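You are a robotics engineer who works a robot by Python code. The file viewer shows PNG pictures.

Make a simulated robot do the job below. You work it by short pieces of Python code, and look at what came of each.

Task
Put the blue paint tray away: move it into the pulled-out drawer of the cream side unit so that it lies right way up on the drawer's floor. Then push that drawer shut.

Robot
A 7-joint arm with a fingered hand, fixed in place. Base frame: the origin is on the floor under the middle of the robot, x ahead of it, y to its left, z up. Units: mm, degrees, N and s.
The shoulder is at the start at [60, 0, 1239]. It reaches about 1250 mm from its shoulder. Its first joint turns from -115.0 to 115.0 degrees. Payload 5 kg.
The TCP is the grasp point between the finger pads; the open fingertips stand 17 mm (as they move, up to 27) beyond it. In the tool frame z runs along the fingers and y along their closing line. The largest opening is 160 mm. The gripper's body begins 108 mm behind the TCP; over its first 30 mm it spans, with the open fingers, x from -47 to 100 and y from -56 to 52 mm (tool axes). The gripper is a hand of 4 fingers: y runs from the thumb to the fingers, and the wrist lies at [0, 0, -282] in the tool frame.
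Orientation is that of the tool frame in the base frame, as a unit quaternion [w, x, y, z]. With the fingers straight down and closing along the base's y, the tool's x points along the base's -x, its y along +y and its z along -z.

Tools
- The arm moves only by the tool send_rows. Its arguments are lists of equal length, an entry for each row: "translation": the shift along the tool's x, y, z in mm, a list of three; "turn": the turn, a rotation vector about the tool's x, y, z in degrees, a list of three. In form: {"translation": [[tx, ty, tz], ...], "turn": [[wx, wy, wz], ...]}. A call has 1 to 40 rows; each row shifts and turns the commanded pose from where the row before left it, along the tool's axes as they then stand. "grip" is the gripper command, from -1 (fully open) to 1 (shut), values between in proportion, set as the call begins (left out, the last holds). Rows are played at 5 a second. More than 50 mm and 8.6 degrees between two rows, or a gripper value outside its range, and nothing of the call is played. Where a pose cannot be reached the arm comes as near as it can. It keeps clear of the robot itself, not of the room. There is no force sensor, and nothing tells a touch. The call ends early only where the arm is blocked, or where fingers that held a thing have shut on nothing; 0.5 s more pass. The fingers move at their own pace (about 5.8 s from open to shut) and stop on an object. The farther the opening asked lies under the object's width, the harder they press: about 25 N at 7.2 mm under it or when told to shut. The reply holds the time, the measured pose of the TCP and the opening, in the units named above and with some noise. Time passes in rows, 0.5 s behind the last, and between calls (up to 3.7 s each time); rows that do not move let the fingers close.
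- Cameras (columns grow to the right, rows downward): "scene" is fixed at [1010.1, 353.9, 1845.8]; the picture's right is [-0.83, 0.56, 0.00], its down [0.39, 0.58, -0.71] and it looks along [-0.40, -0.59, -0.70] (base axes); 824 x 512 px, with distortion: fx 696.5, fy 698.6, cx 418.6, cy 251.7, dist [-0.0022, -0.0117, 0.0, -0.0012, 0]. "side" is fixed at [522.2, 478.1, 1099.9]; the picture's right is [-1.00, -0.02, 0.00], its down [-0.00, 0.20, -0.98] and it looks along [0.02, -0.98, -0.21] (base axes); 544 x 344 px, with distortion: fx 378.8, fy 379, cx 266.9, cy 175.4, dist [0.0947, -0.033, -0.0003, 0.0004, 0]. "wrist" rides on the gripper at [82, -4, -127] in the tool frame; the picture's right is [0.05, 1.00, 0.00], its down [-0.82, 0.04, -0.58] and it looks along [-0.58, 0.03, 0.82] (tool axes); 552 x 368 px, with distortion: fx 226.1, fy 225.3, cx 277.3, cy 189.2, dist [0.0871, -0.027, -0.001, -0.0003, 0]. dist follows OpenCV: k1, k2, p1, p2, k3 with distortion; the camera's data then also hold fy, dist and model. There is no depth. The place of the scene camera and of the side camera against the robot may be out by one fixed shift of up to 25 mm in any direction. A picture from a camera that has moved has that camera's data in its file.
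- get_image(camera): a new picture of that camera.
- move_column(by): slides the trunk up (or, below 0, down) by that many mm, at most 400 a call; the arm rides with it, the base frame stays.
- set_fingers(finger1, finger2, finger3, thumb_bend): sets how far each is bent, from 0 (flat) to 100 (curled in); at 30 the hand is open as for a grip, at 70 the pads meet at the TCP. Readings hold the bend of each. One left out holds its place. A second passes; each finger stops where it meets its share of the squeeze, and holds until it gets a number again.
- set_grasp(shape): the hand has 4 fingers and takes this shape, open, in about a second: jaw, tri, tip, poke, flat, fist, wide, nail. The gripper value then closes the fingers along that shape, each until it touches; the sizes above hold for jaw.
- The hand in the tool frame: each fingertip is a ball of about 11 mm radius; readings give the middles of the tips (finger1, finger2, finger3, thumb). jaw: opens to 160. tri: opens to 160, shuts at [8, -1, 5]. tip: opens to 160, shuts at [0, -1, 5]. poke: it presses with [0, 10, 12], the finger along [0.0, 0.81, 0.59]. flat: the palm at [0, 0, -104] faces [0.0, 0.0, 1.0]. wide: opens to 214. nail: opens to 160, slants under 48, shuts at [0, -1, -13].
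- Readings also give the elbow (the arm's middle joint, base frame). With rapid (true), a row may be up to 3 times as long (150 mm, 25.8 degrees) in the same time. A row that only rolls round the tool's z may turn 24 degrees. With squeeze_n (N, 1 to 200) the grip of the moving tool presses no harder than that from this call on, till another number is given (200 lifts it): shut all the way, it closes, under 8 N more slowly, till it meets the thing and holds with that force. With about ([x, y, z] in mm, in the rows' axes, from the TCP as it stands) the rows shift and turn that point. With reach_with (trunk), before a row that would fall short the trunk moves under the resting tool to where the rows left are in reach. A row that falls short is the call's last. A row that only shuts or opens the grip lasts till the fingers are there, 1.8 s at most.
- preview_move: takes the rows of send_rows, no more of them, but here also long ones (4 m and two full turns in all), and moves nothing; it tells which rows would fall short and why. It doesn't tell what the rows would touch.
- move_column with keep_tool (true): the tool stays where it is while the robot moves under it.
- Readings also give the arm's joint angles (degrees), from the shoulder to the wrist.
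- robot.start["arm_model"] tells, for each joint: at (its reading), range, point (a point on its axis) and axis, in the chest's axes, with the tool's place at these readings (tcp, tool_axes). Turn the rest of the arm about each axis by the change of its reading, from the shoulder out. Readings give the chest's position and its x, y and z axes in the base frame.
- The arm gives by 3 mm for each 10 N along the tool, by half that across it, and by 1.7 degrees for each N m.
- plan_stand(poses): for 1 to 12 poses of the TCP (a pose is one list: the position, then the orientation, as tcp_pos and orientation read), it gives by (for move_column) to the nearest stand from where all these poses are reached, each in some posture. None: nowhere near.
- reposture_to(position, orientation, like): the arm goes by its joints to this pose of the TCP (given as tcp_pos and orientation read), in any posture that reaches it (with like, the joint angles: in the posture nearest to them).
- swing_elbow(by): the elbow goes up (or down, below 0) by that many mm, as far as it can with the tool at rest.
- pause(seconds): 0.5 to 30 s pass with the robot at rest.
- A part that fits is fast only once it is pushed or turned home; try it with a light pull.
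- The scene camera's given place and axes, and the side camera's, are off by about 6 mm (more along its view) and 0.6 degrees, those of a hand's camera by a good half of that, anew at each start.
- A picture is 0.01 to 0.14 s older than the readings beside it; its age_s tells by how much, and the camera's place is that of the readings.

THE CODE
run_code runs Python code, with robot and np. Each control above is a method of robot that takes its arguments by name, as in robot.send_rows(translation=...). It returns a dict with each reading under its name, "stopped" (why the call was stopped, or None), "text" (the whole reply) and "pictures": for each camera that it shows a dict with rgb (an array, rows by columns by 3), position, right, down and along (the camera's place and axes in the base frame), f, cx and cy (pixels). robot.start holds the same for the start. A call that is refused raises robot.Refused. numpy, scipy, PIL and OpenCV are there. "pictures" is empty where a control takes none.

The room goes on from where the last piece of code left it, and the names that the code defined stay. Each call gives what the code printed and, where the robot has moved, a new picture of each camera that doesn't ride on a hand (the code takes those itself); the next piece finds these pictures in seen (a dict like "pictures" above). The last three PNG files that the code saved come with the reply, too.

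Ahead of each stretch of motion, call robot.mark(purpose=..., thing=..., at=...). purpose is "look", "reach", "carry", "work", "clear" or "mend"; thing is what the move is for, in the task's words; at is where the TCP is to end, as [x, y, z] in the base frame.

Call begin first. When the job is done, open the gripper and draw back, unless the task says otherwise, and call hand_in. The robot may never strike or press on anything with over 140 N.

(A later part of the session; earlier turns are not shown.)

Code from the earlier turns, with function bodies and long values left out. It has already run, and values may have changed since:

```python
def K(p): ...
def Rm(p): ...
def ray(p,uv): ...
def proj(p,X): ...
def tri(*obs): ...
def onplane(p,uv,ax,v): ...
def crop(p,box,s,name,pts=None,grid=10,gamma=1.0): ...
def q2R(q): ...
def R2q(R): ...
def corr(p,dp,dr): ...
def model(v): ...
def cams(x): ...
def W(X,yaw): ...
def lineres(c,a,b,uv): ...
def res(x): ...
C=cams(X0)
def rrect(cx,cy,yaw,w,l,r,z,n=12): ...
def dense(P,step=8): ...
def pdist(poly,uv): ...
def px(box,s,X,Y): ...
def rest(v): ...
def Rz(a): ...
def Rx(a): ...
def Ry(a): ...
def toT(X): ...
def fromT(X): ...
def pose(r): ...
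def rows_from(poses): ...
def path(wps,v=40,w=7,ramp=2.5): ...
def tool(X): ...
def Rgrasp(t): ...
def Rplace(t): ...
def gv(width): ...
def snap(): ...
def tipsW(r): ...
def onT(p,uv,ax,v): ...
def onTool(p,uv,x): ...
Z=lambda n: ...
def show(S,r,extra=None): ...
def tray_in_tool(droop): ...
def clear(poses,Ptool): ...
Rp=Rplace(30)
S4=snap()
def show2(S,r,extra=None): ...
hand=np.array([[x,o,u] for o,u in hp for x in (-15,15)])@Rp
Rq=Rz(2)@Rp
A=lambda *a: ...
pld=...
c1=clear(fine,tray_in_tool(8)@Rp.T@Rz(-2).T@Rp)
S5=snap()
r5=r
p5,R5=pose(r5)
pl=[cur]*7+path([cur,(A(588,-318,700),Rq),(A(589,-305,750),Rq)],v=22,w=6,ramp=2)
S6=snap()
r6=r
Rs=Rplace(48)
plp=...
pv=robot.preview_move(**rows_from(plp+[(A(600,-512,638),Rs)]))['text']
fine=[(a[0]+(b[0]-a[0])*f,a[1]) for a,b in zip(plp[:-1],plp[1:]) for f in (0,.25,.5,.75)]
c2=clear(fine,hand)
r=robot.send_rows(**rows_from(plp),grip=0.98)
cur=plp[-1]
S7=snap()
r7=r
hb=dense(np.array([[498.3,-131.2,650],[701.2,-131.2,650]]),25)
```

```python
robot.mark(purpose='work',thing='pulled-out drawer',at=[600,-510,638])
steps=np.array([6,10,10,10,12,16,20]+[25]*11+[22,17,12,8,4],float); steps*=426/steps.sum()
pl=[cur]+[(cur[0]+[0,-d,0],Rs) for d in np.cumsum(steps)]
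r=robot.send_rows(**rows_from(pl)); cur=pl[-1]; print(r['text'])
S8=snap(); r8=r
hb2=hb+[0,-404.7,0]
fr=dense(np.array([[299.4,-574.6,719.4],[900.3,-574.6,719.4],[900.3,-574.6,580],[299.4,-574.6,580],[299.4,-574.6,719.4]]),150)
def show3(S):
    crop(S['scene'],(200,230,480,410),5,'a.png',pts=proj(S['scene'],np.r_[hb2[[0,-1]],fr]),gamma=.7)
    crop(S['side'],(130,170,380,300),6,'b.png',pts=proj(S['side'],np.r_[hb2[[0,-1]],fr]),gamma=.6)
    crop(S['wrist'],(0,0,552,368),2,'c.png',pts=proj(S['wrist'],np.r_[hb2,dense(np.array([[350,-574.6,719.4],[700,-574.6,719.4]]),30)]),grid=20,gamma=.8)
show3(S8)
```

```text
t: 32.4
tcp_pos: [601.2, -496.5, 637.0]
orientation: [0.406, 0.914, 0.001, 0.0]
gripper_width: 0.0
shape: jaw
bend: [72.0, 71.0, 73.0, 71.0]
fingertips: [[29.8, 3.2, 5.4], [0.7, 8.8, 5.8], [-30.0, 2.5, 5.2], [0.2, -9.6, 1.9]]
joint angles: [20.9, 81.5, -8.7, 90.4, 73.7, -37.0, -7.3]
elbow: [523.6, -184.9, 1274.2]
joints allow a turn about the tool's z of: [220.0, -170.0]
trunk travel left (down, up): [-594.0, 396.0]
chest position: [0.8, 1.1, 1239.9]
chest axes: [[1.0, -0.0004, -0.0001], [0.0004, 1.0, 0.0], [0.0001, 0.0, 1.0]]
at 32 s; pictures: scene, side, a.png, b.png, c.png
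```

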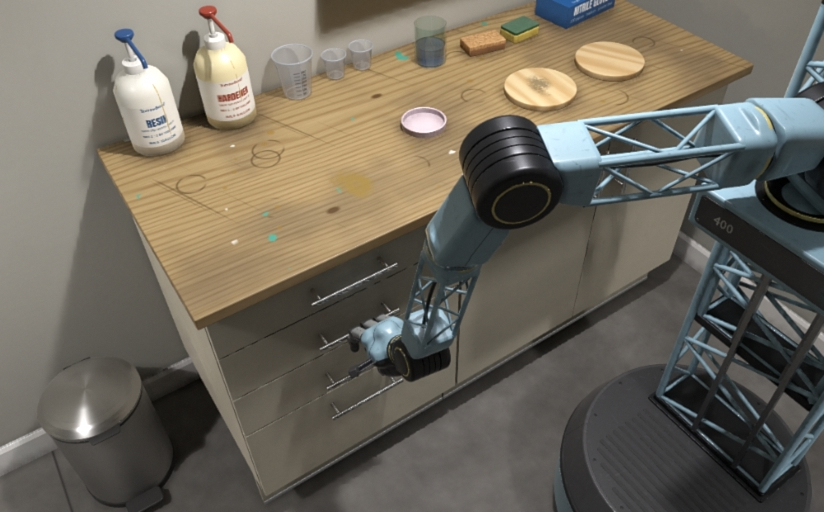

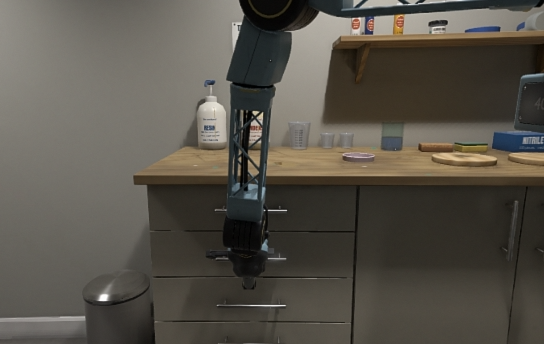

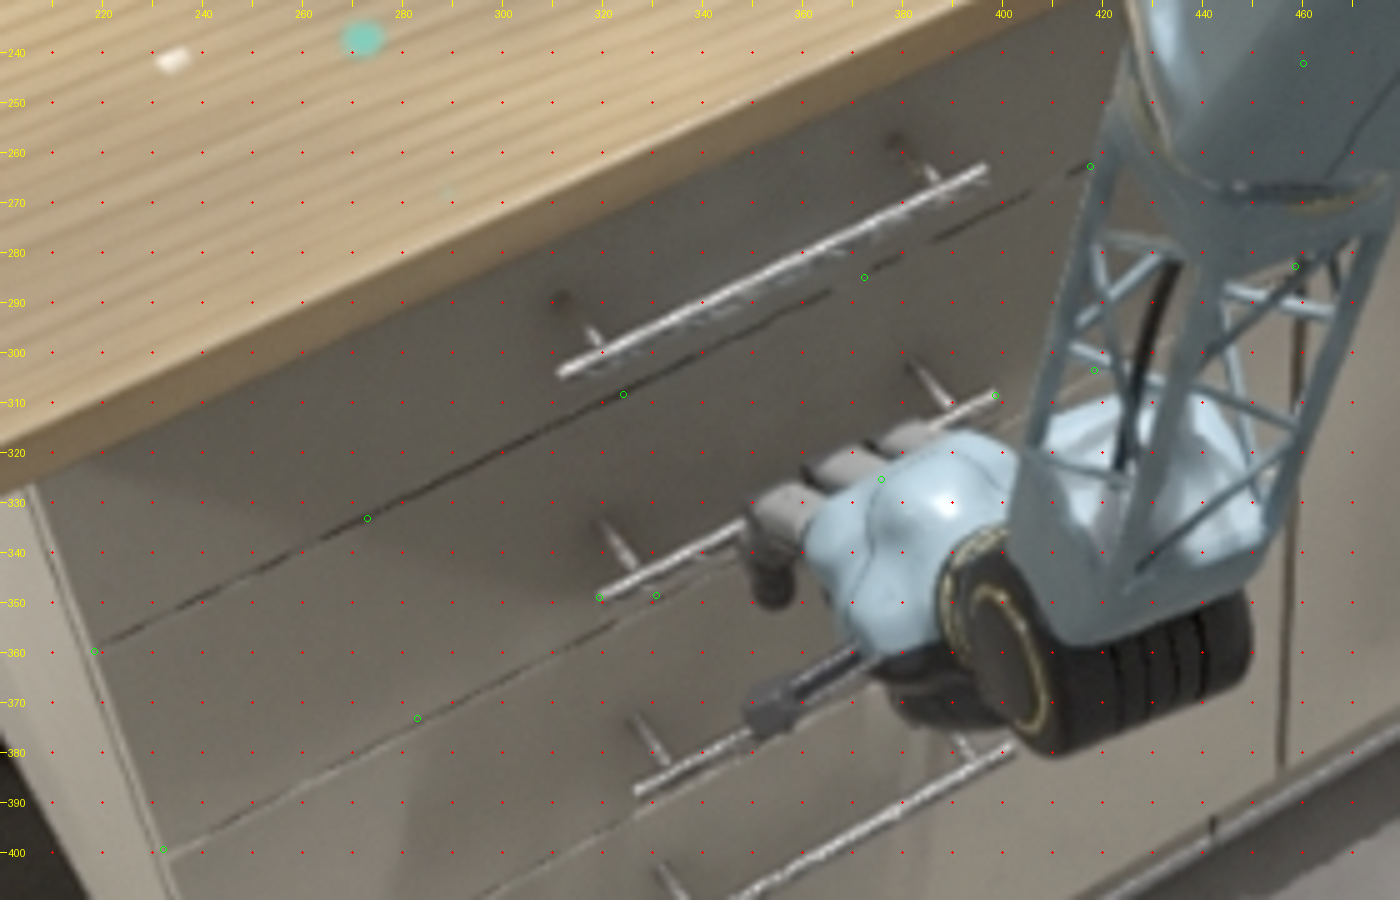

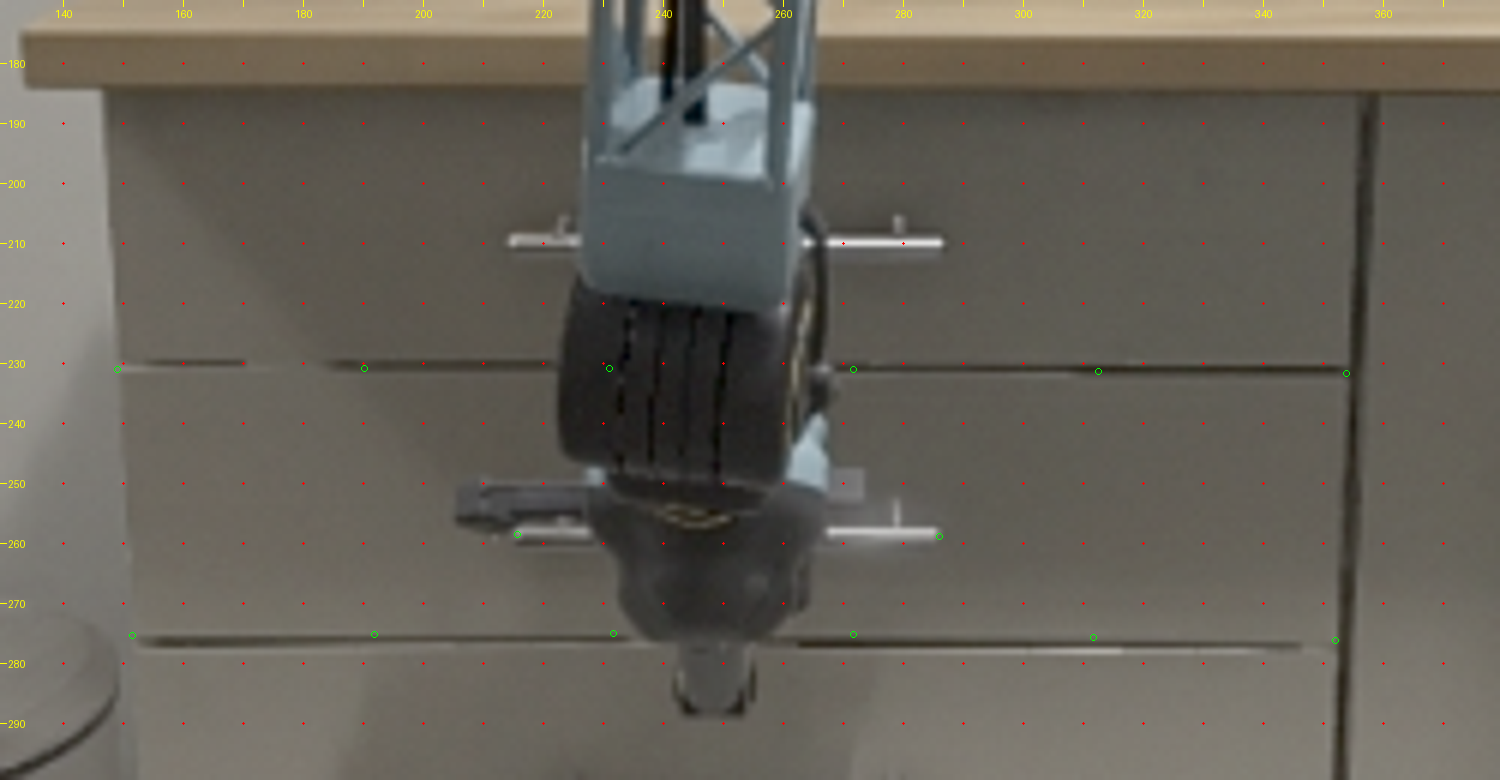

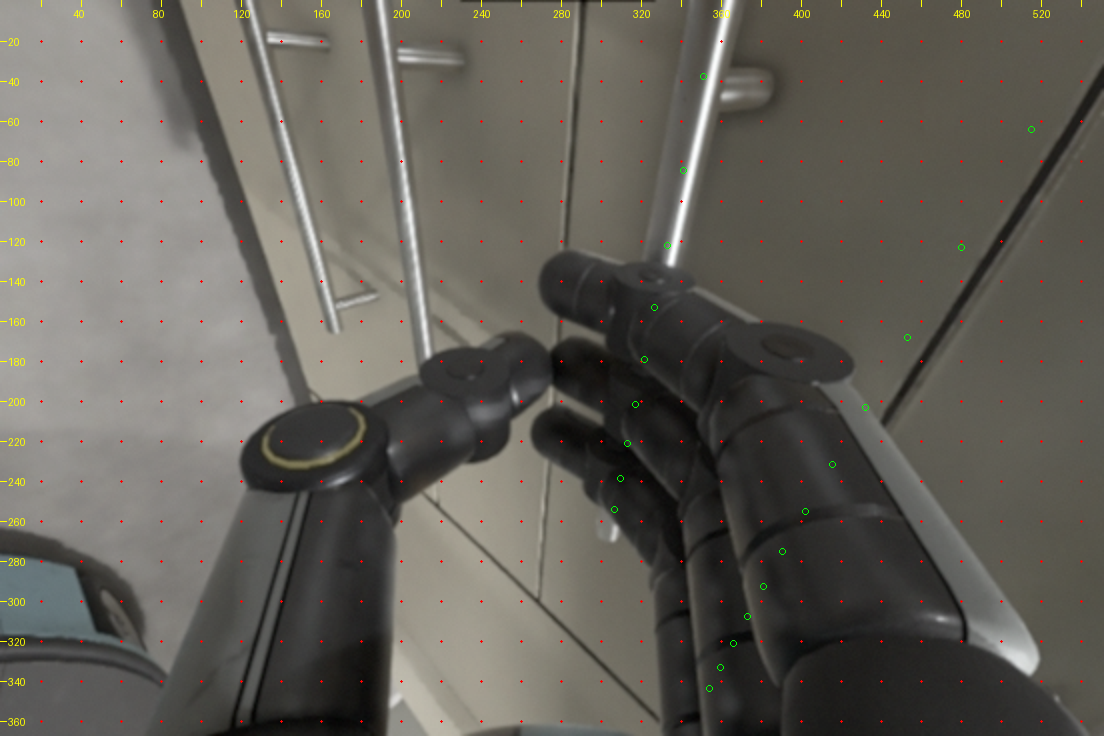

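```python
acc={c:np.mean([robot.get_image(camera=c)['pictures'][c]['rgb'].astype(float) for _ in range(4)],0).astype(np.uint8) for c in ['scene']}
sc=dict(S8['scene']); sc['rgb']=acc['scene']
crop(sc,(195,315,275,445),8,'a.png',gamma=.7)
crop(sc,(295,280,365,430),8,'b.png',gamma=.7)
for uv in [(311.3,304.2),(319.3,349),(326.3,387.7),(332.3,418)]: print(onplane(sc,uv,0,701.2))
for S,uvs in [(S7,[(375,40),(357,110)]),(S8,[(349,40),(334.5,110)])]: print([onplane(S['wrist'],u,2,650.5) for u in uvs])
print([onplane(S8['wrist'],u,2,507) for u in [(194,40),(203,110)]])
```

```text
[ 701.2 -535.4  796. ]
[ 701.2 -536.1  649.9]
[ 701.2 -536.2  506. ]
[ 701.2 -532.7  383.7]
[array([ 675.9, -136.6,  650.5]), array([ 634.7, -137.6,  650.5])]
[array([ 677.7, -533.1,  650.5]), array([ 642.1, -533.1,  650.5])]
[array([ 667.1, -528.7,  507. ]), array([ 609.1, -527.2,  507. ])]
at 32 s; pictures: a.png, b.png
```

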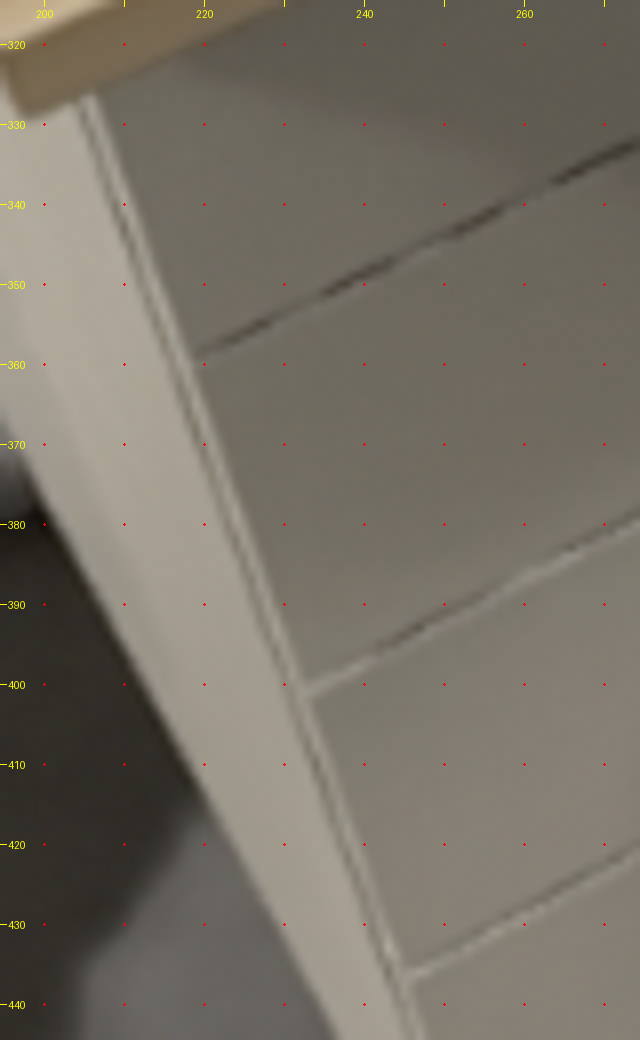

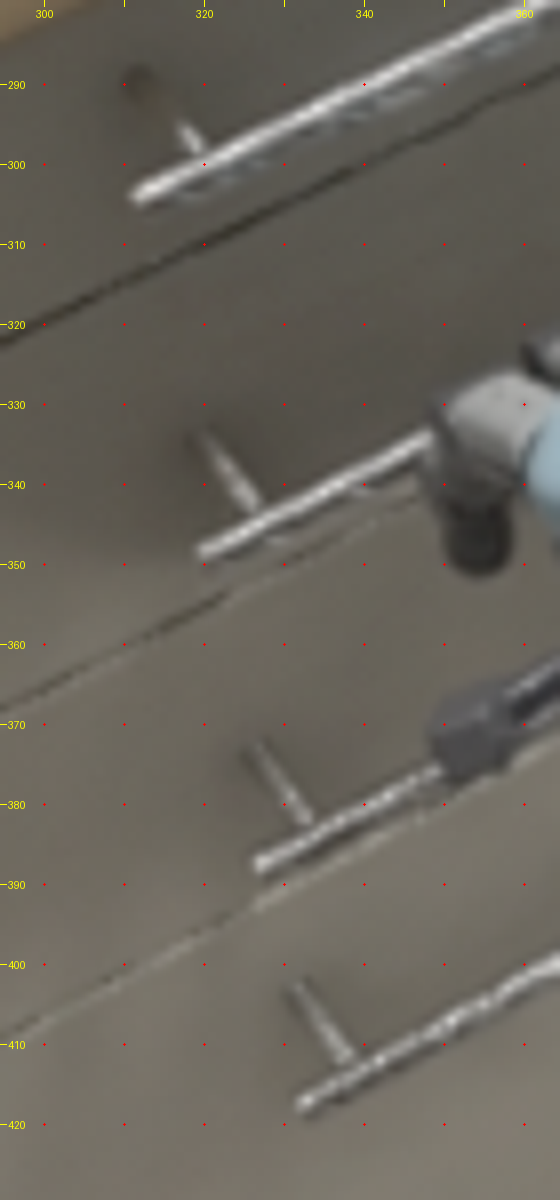

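```python
robot.mark(purpose='clear',thing='pulled-out drawer',at=[600,-290,760])
pl=path([cur,(A(600,-420,665),Rs),(A(600,-290,760),Rs)],v=19,w=6,ramp=2)
r=robot.send_rows(**rows_from(pl),grip=-1); cur=pl[-1]; print(r['text'])
S9=snap()
crop(S9['scene'],(195,230,480,445),5,'a.png',gamma=.7,pts=proj(S9['scene'],hb2[[0,-1]]))
```

```text
t: 35.8
tcp_pos: [599.6, -288.7, 759.5]
orientation: [0.406, 0.914, 0.001, 0.001]
gripper_width: 159.4
shape: jaw
bend: [30.0, 30.0, 30.0, 30.0]
fingertips: [[29.3, 90.2, 5.7], [0.1, 90.2, 7.1], [-29.8, 90.7, 5.7], [0.7, -92.3, 4.2]]
joint angles: [8.3, 65.6, -0.2, 110.7, 84.8, -47.3, -4.9]
elbow: [527.4, -68.1, 1406.4]
joints allow a turn about the tool's z of: [180.0, -160.0]
trunk travel left (down, up): [-594.0, 396.0]
chest position: [0.8, 1.3, 1239.2]
chest axes: [[1.0, 0.0, -0.0001], [0.0, 1.0, -0.0001], [0.0001, 0.0001, 1.0]]
at 36 s; pictures: scene, side, a.png
```

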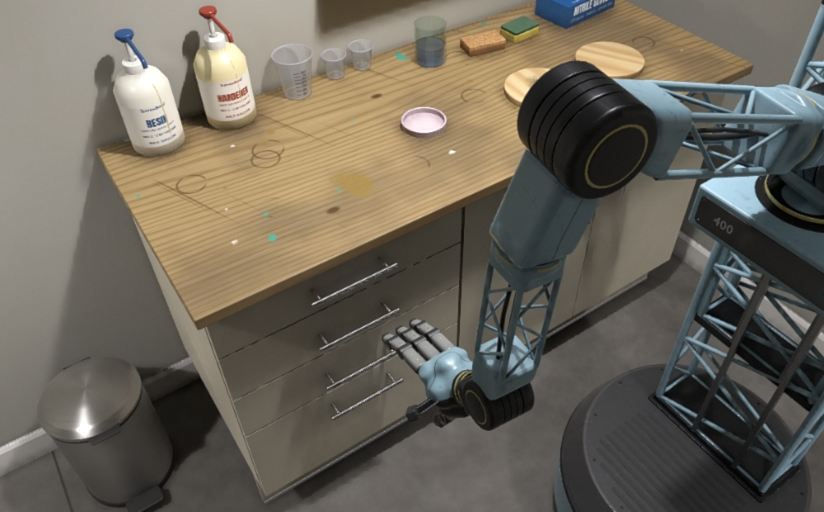

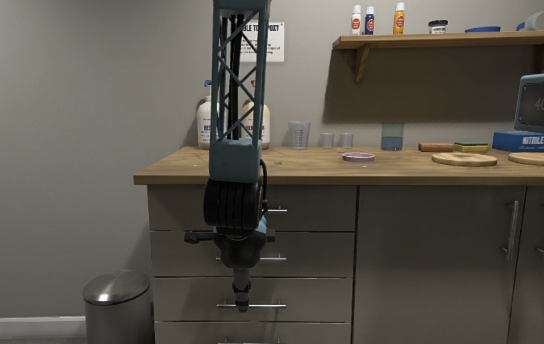

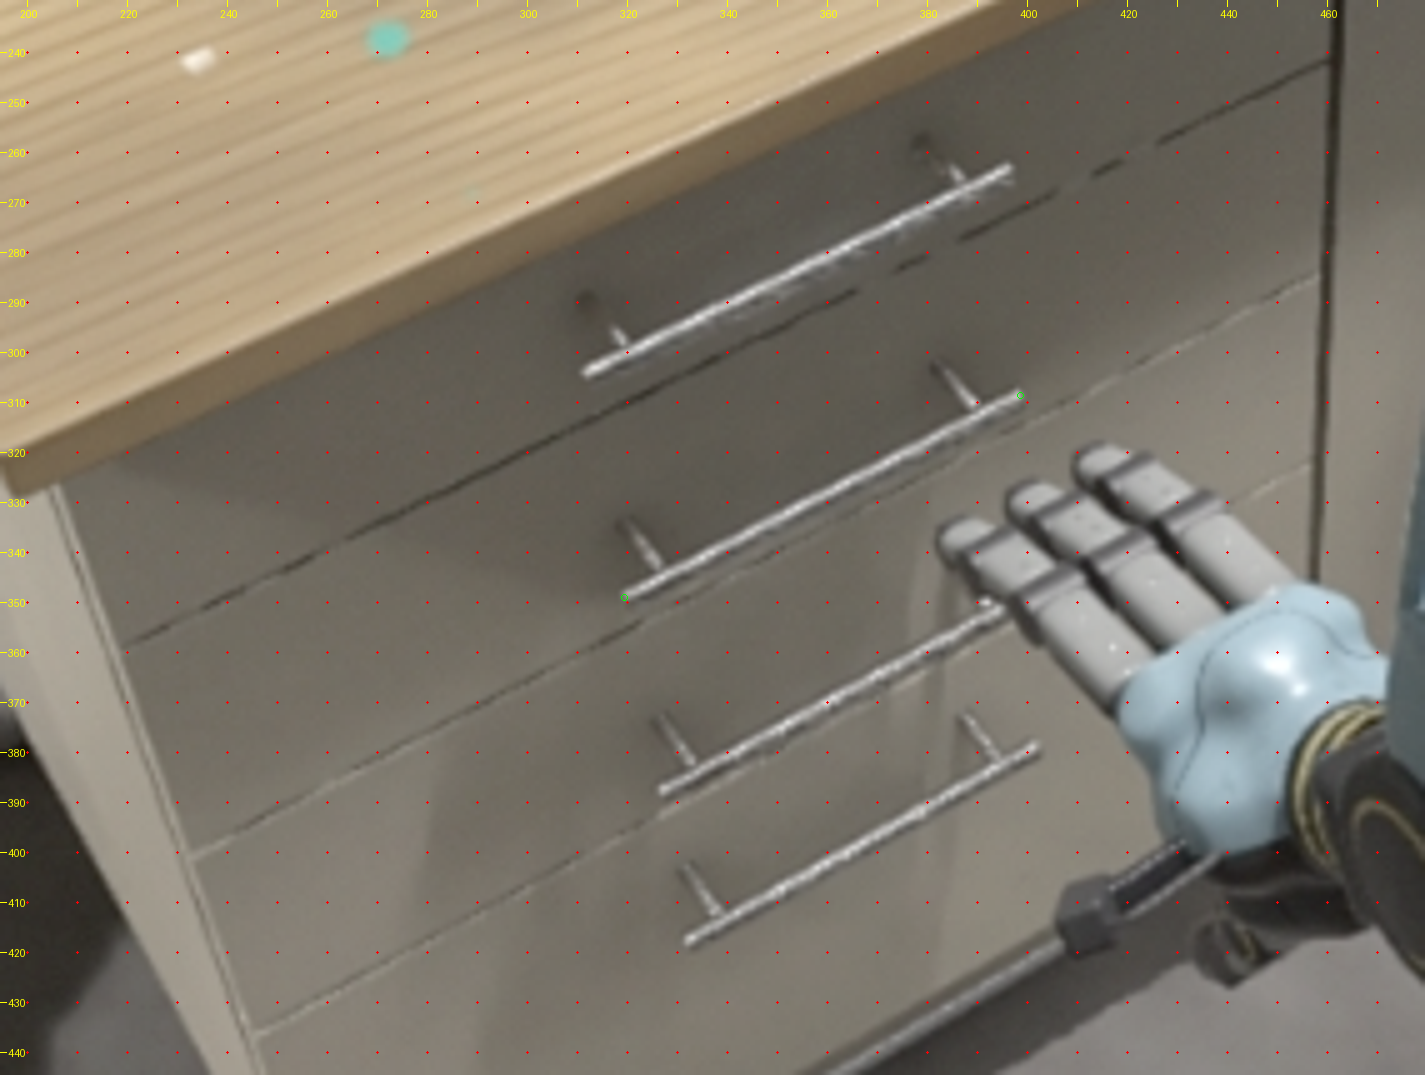

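Request:
hand_in()

```text
Handed in.
```

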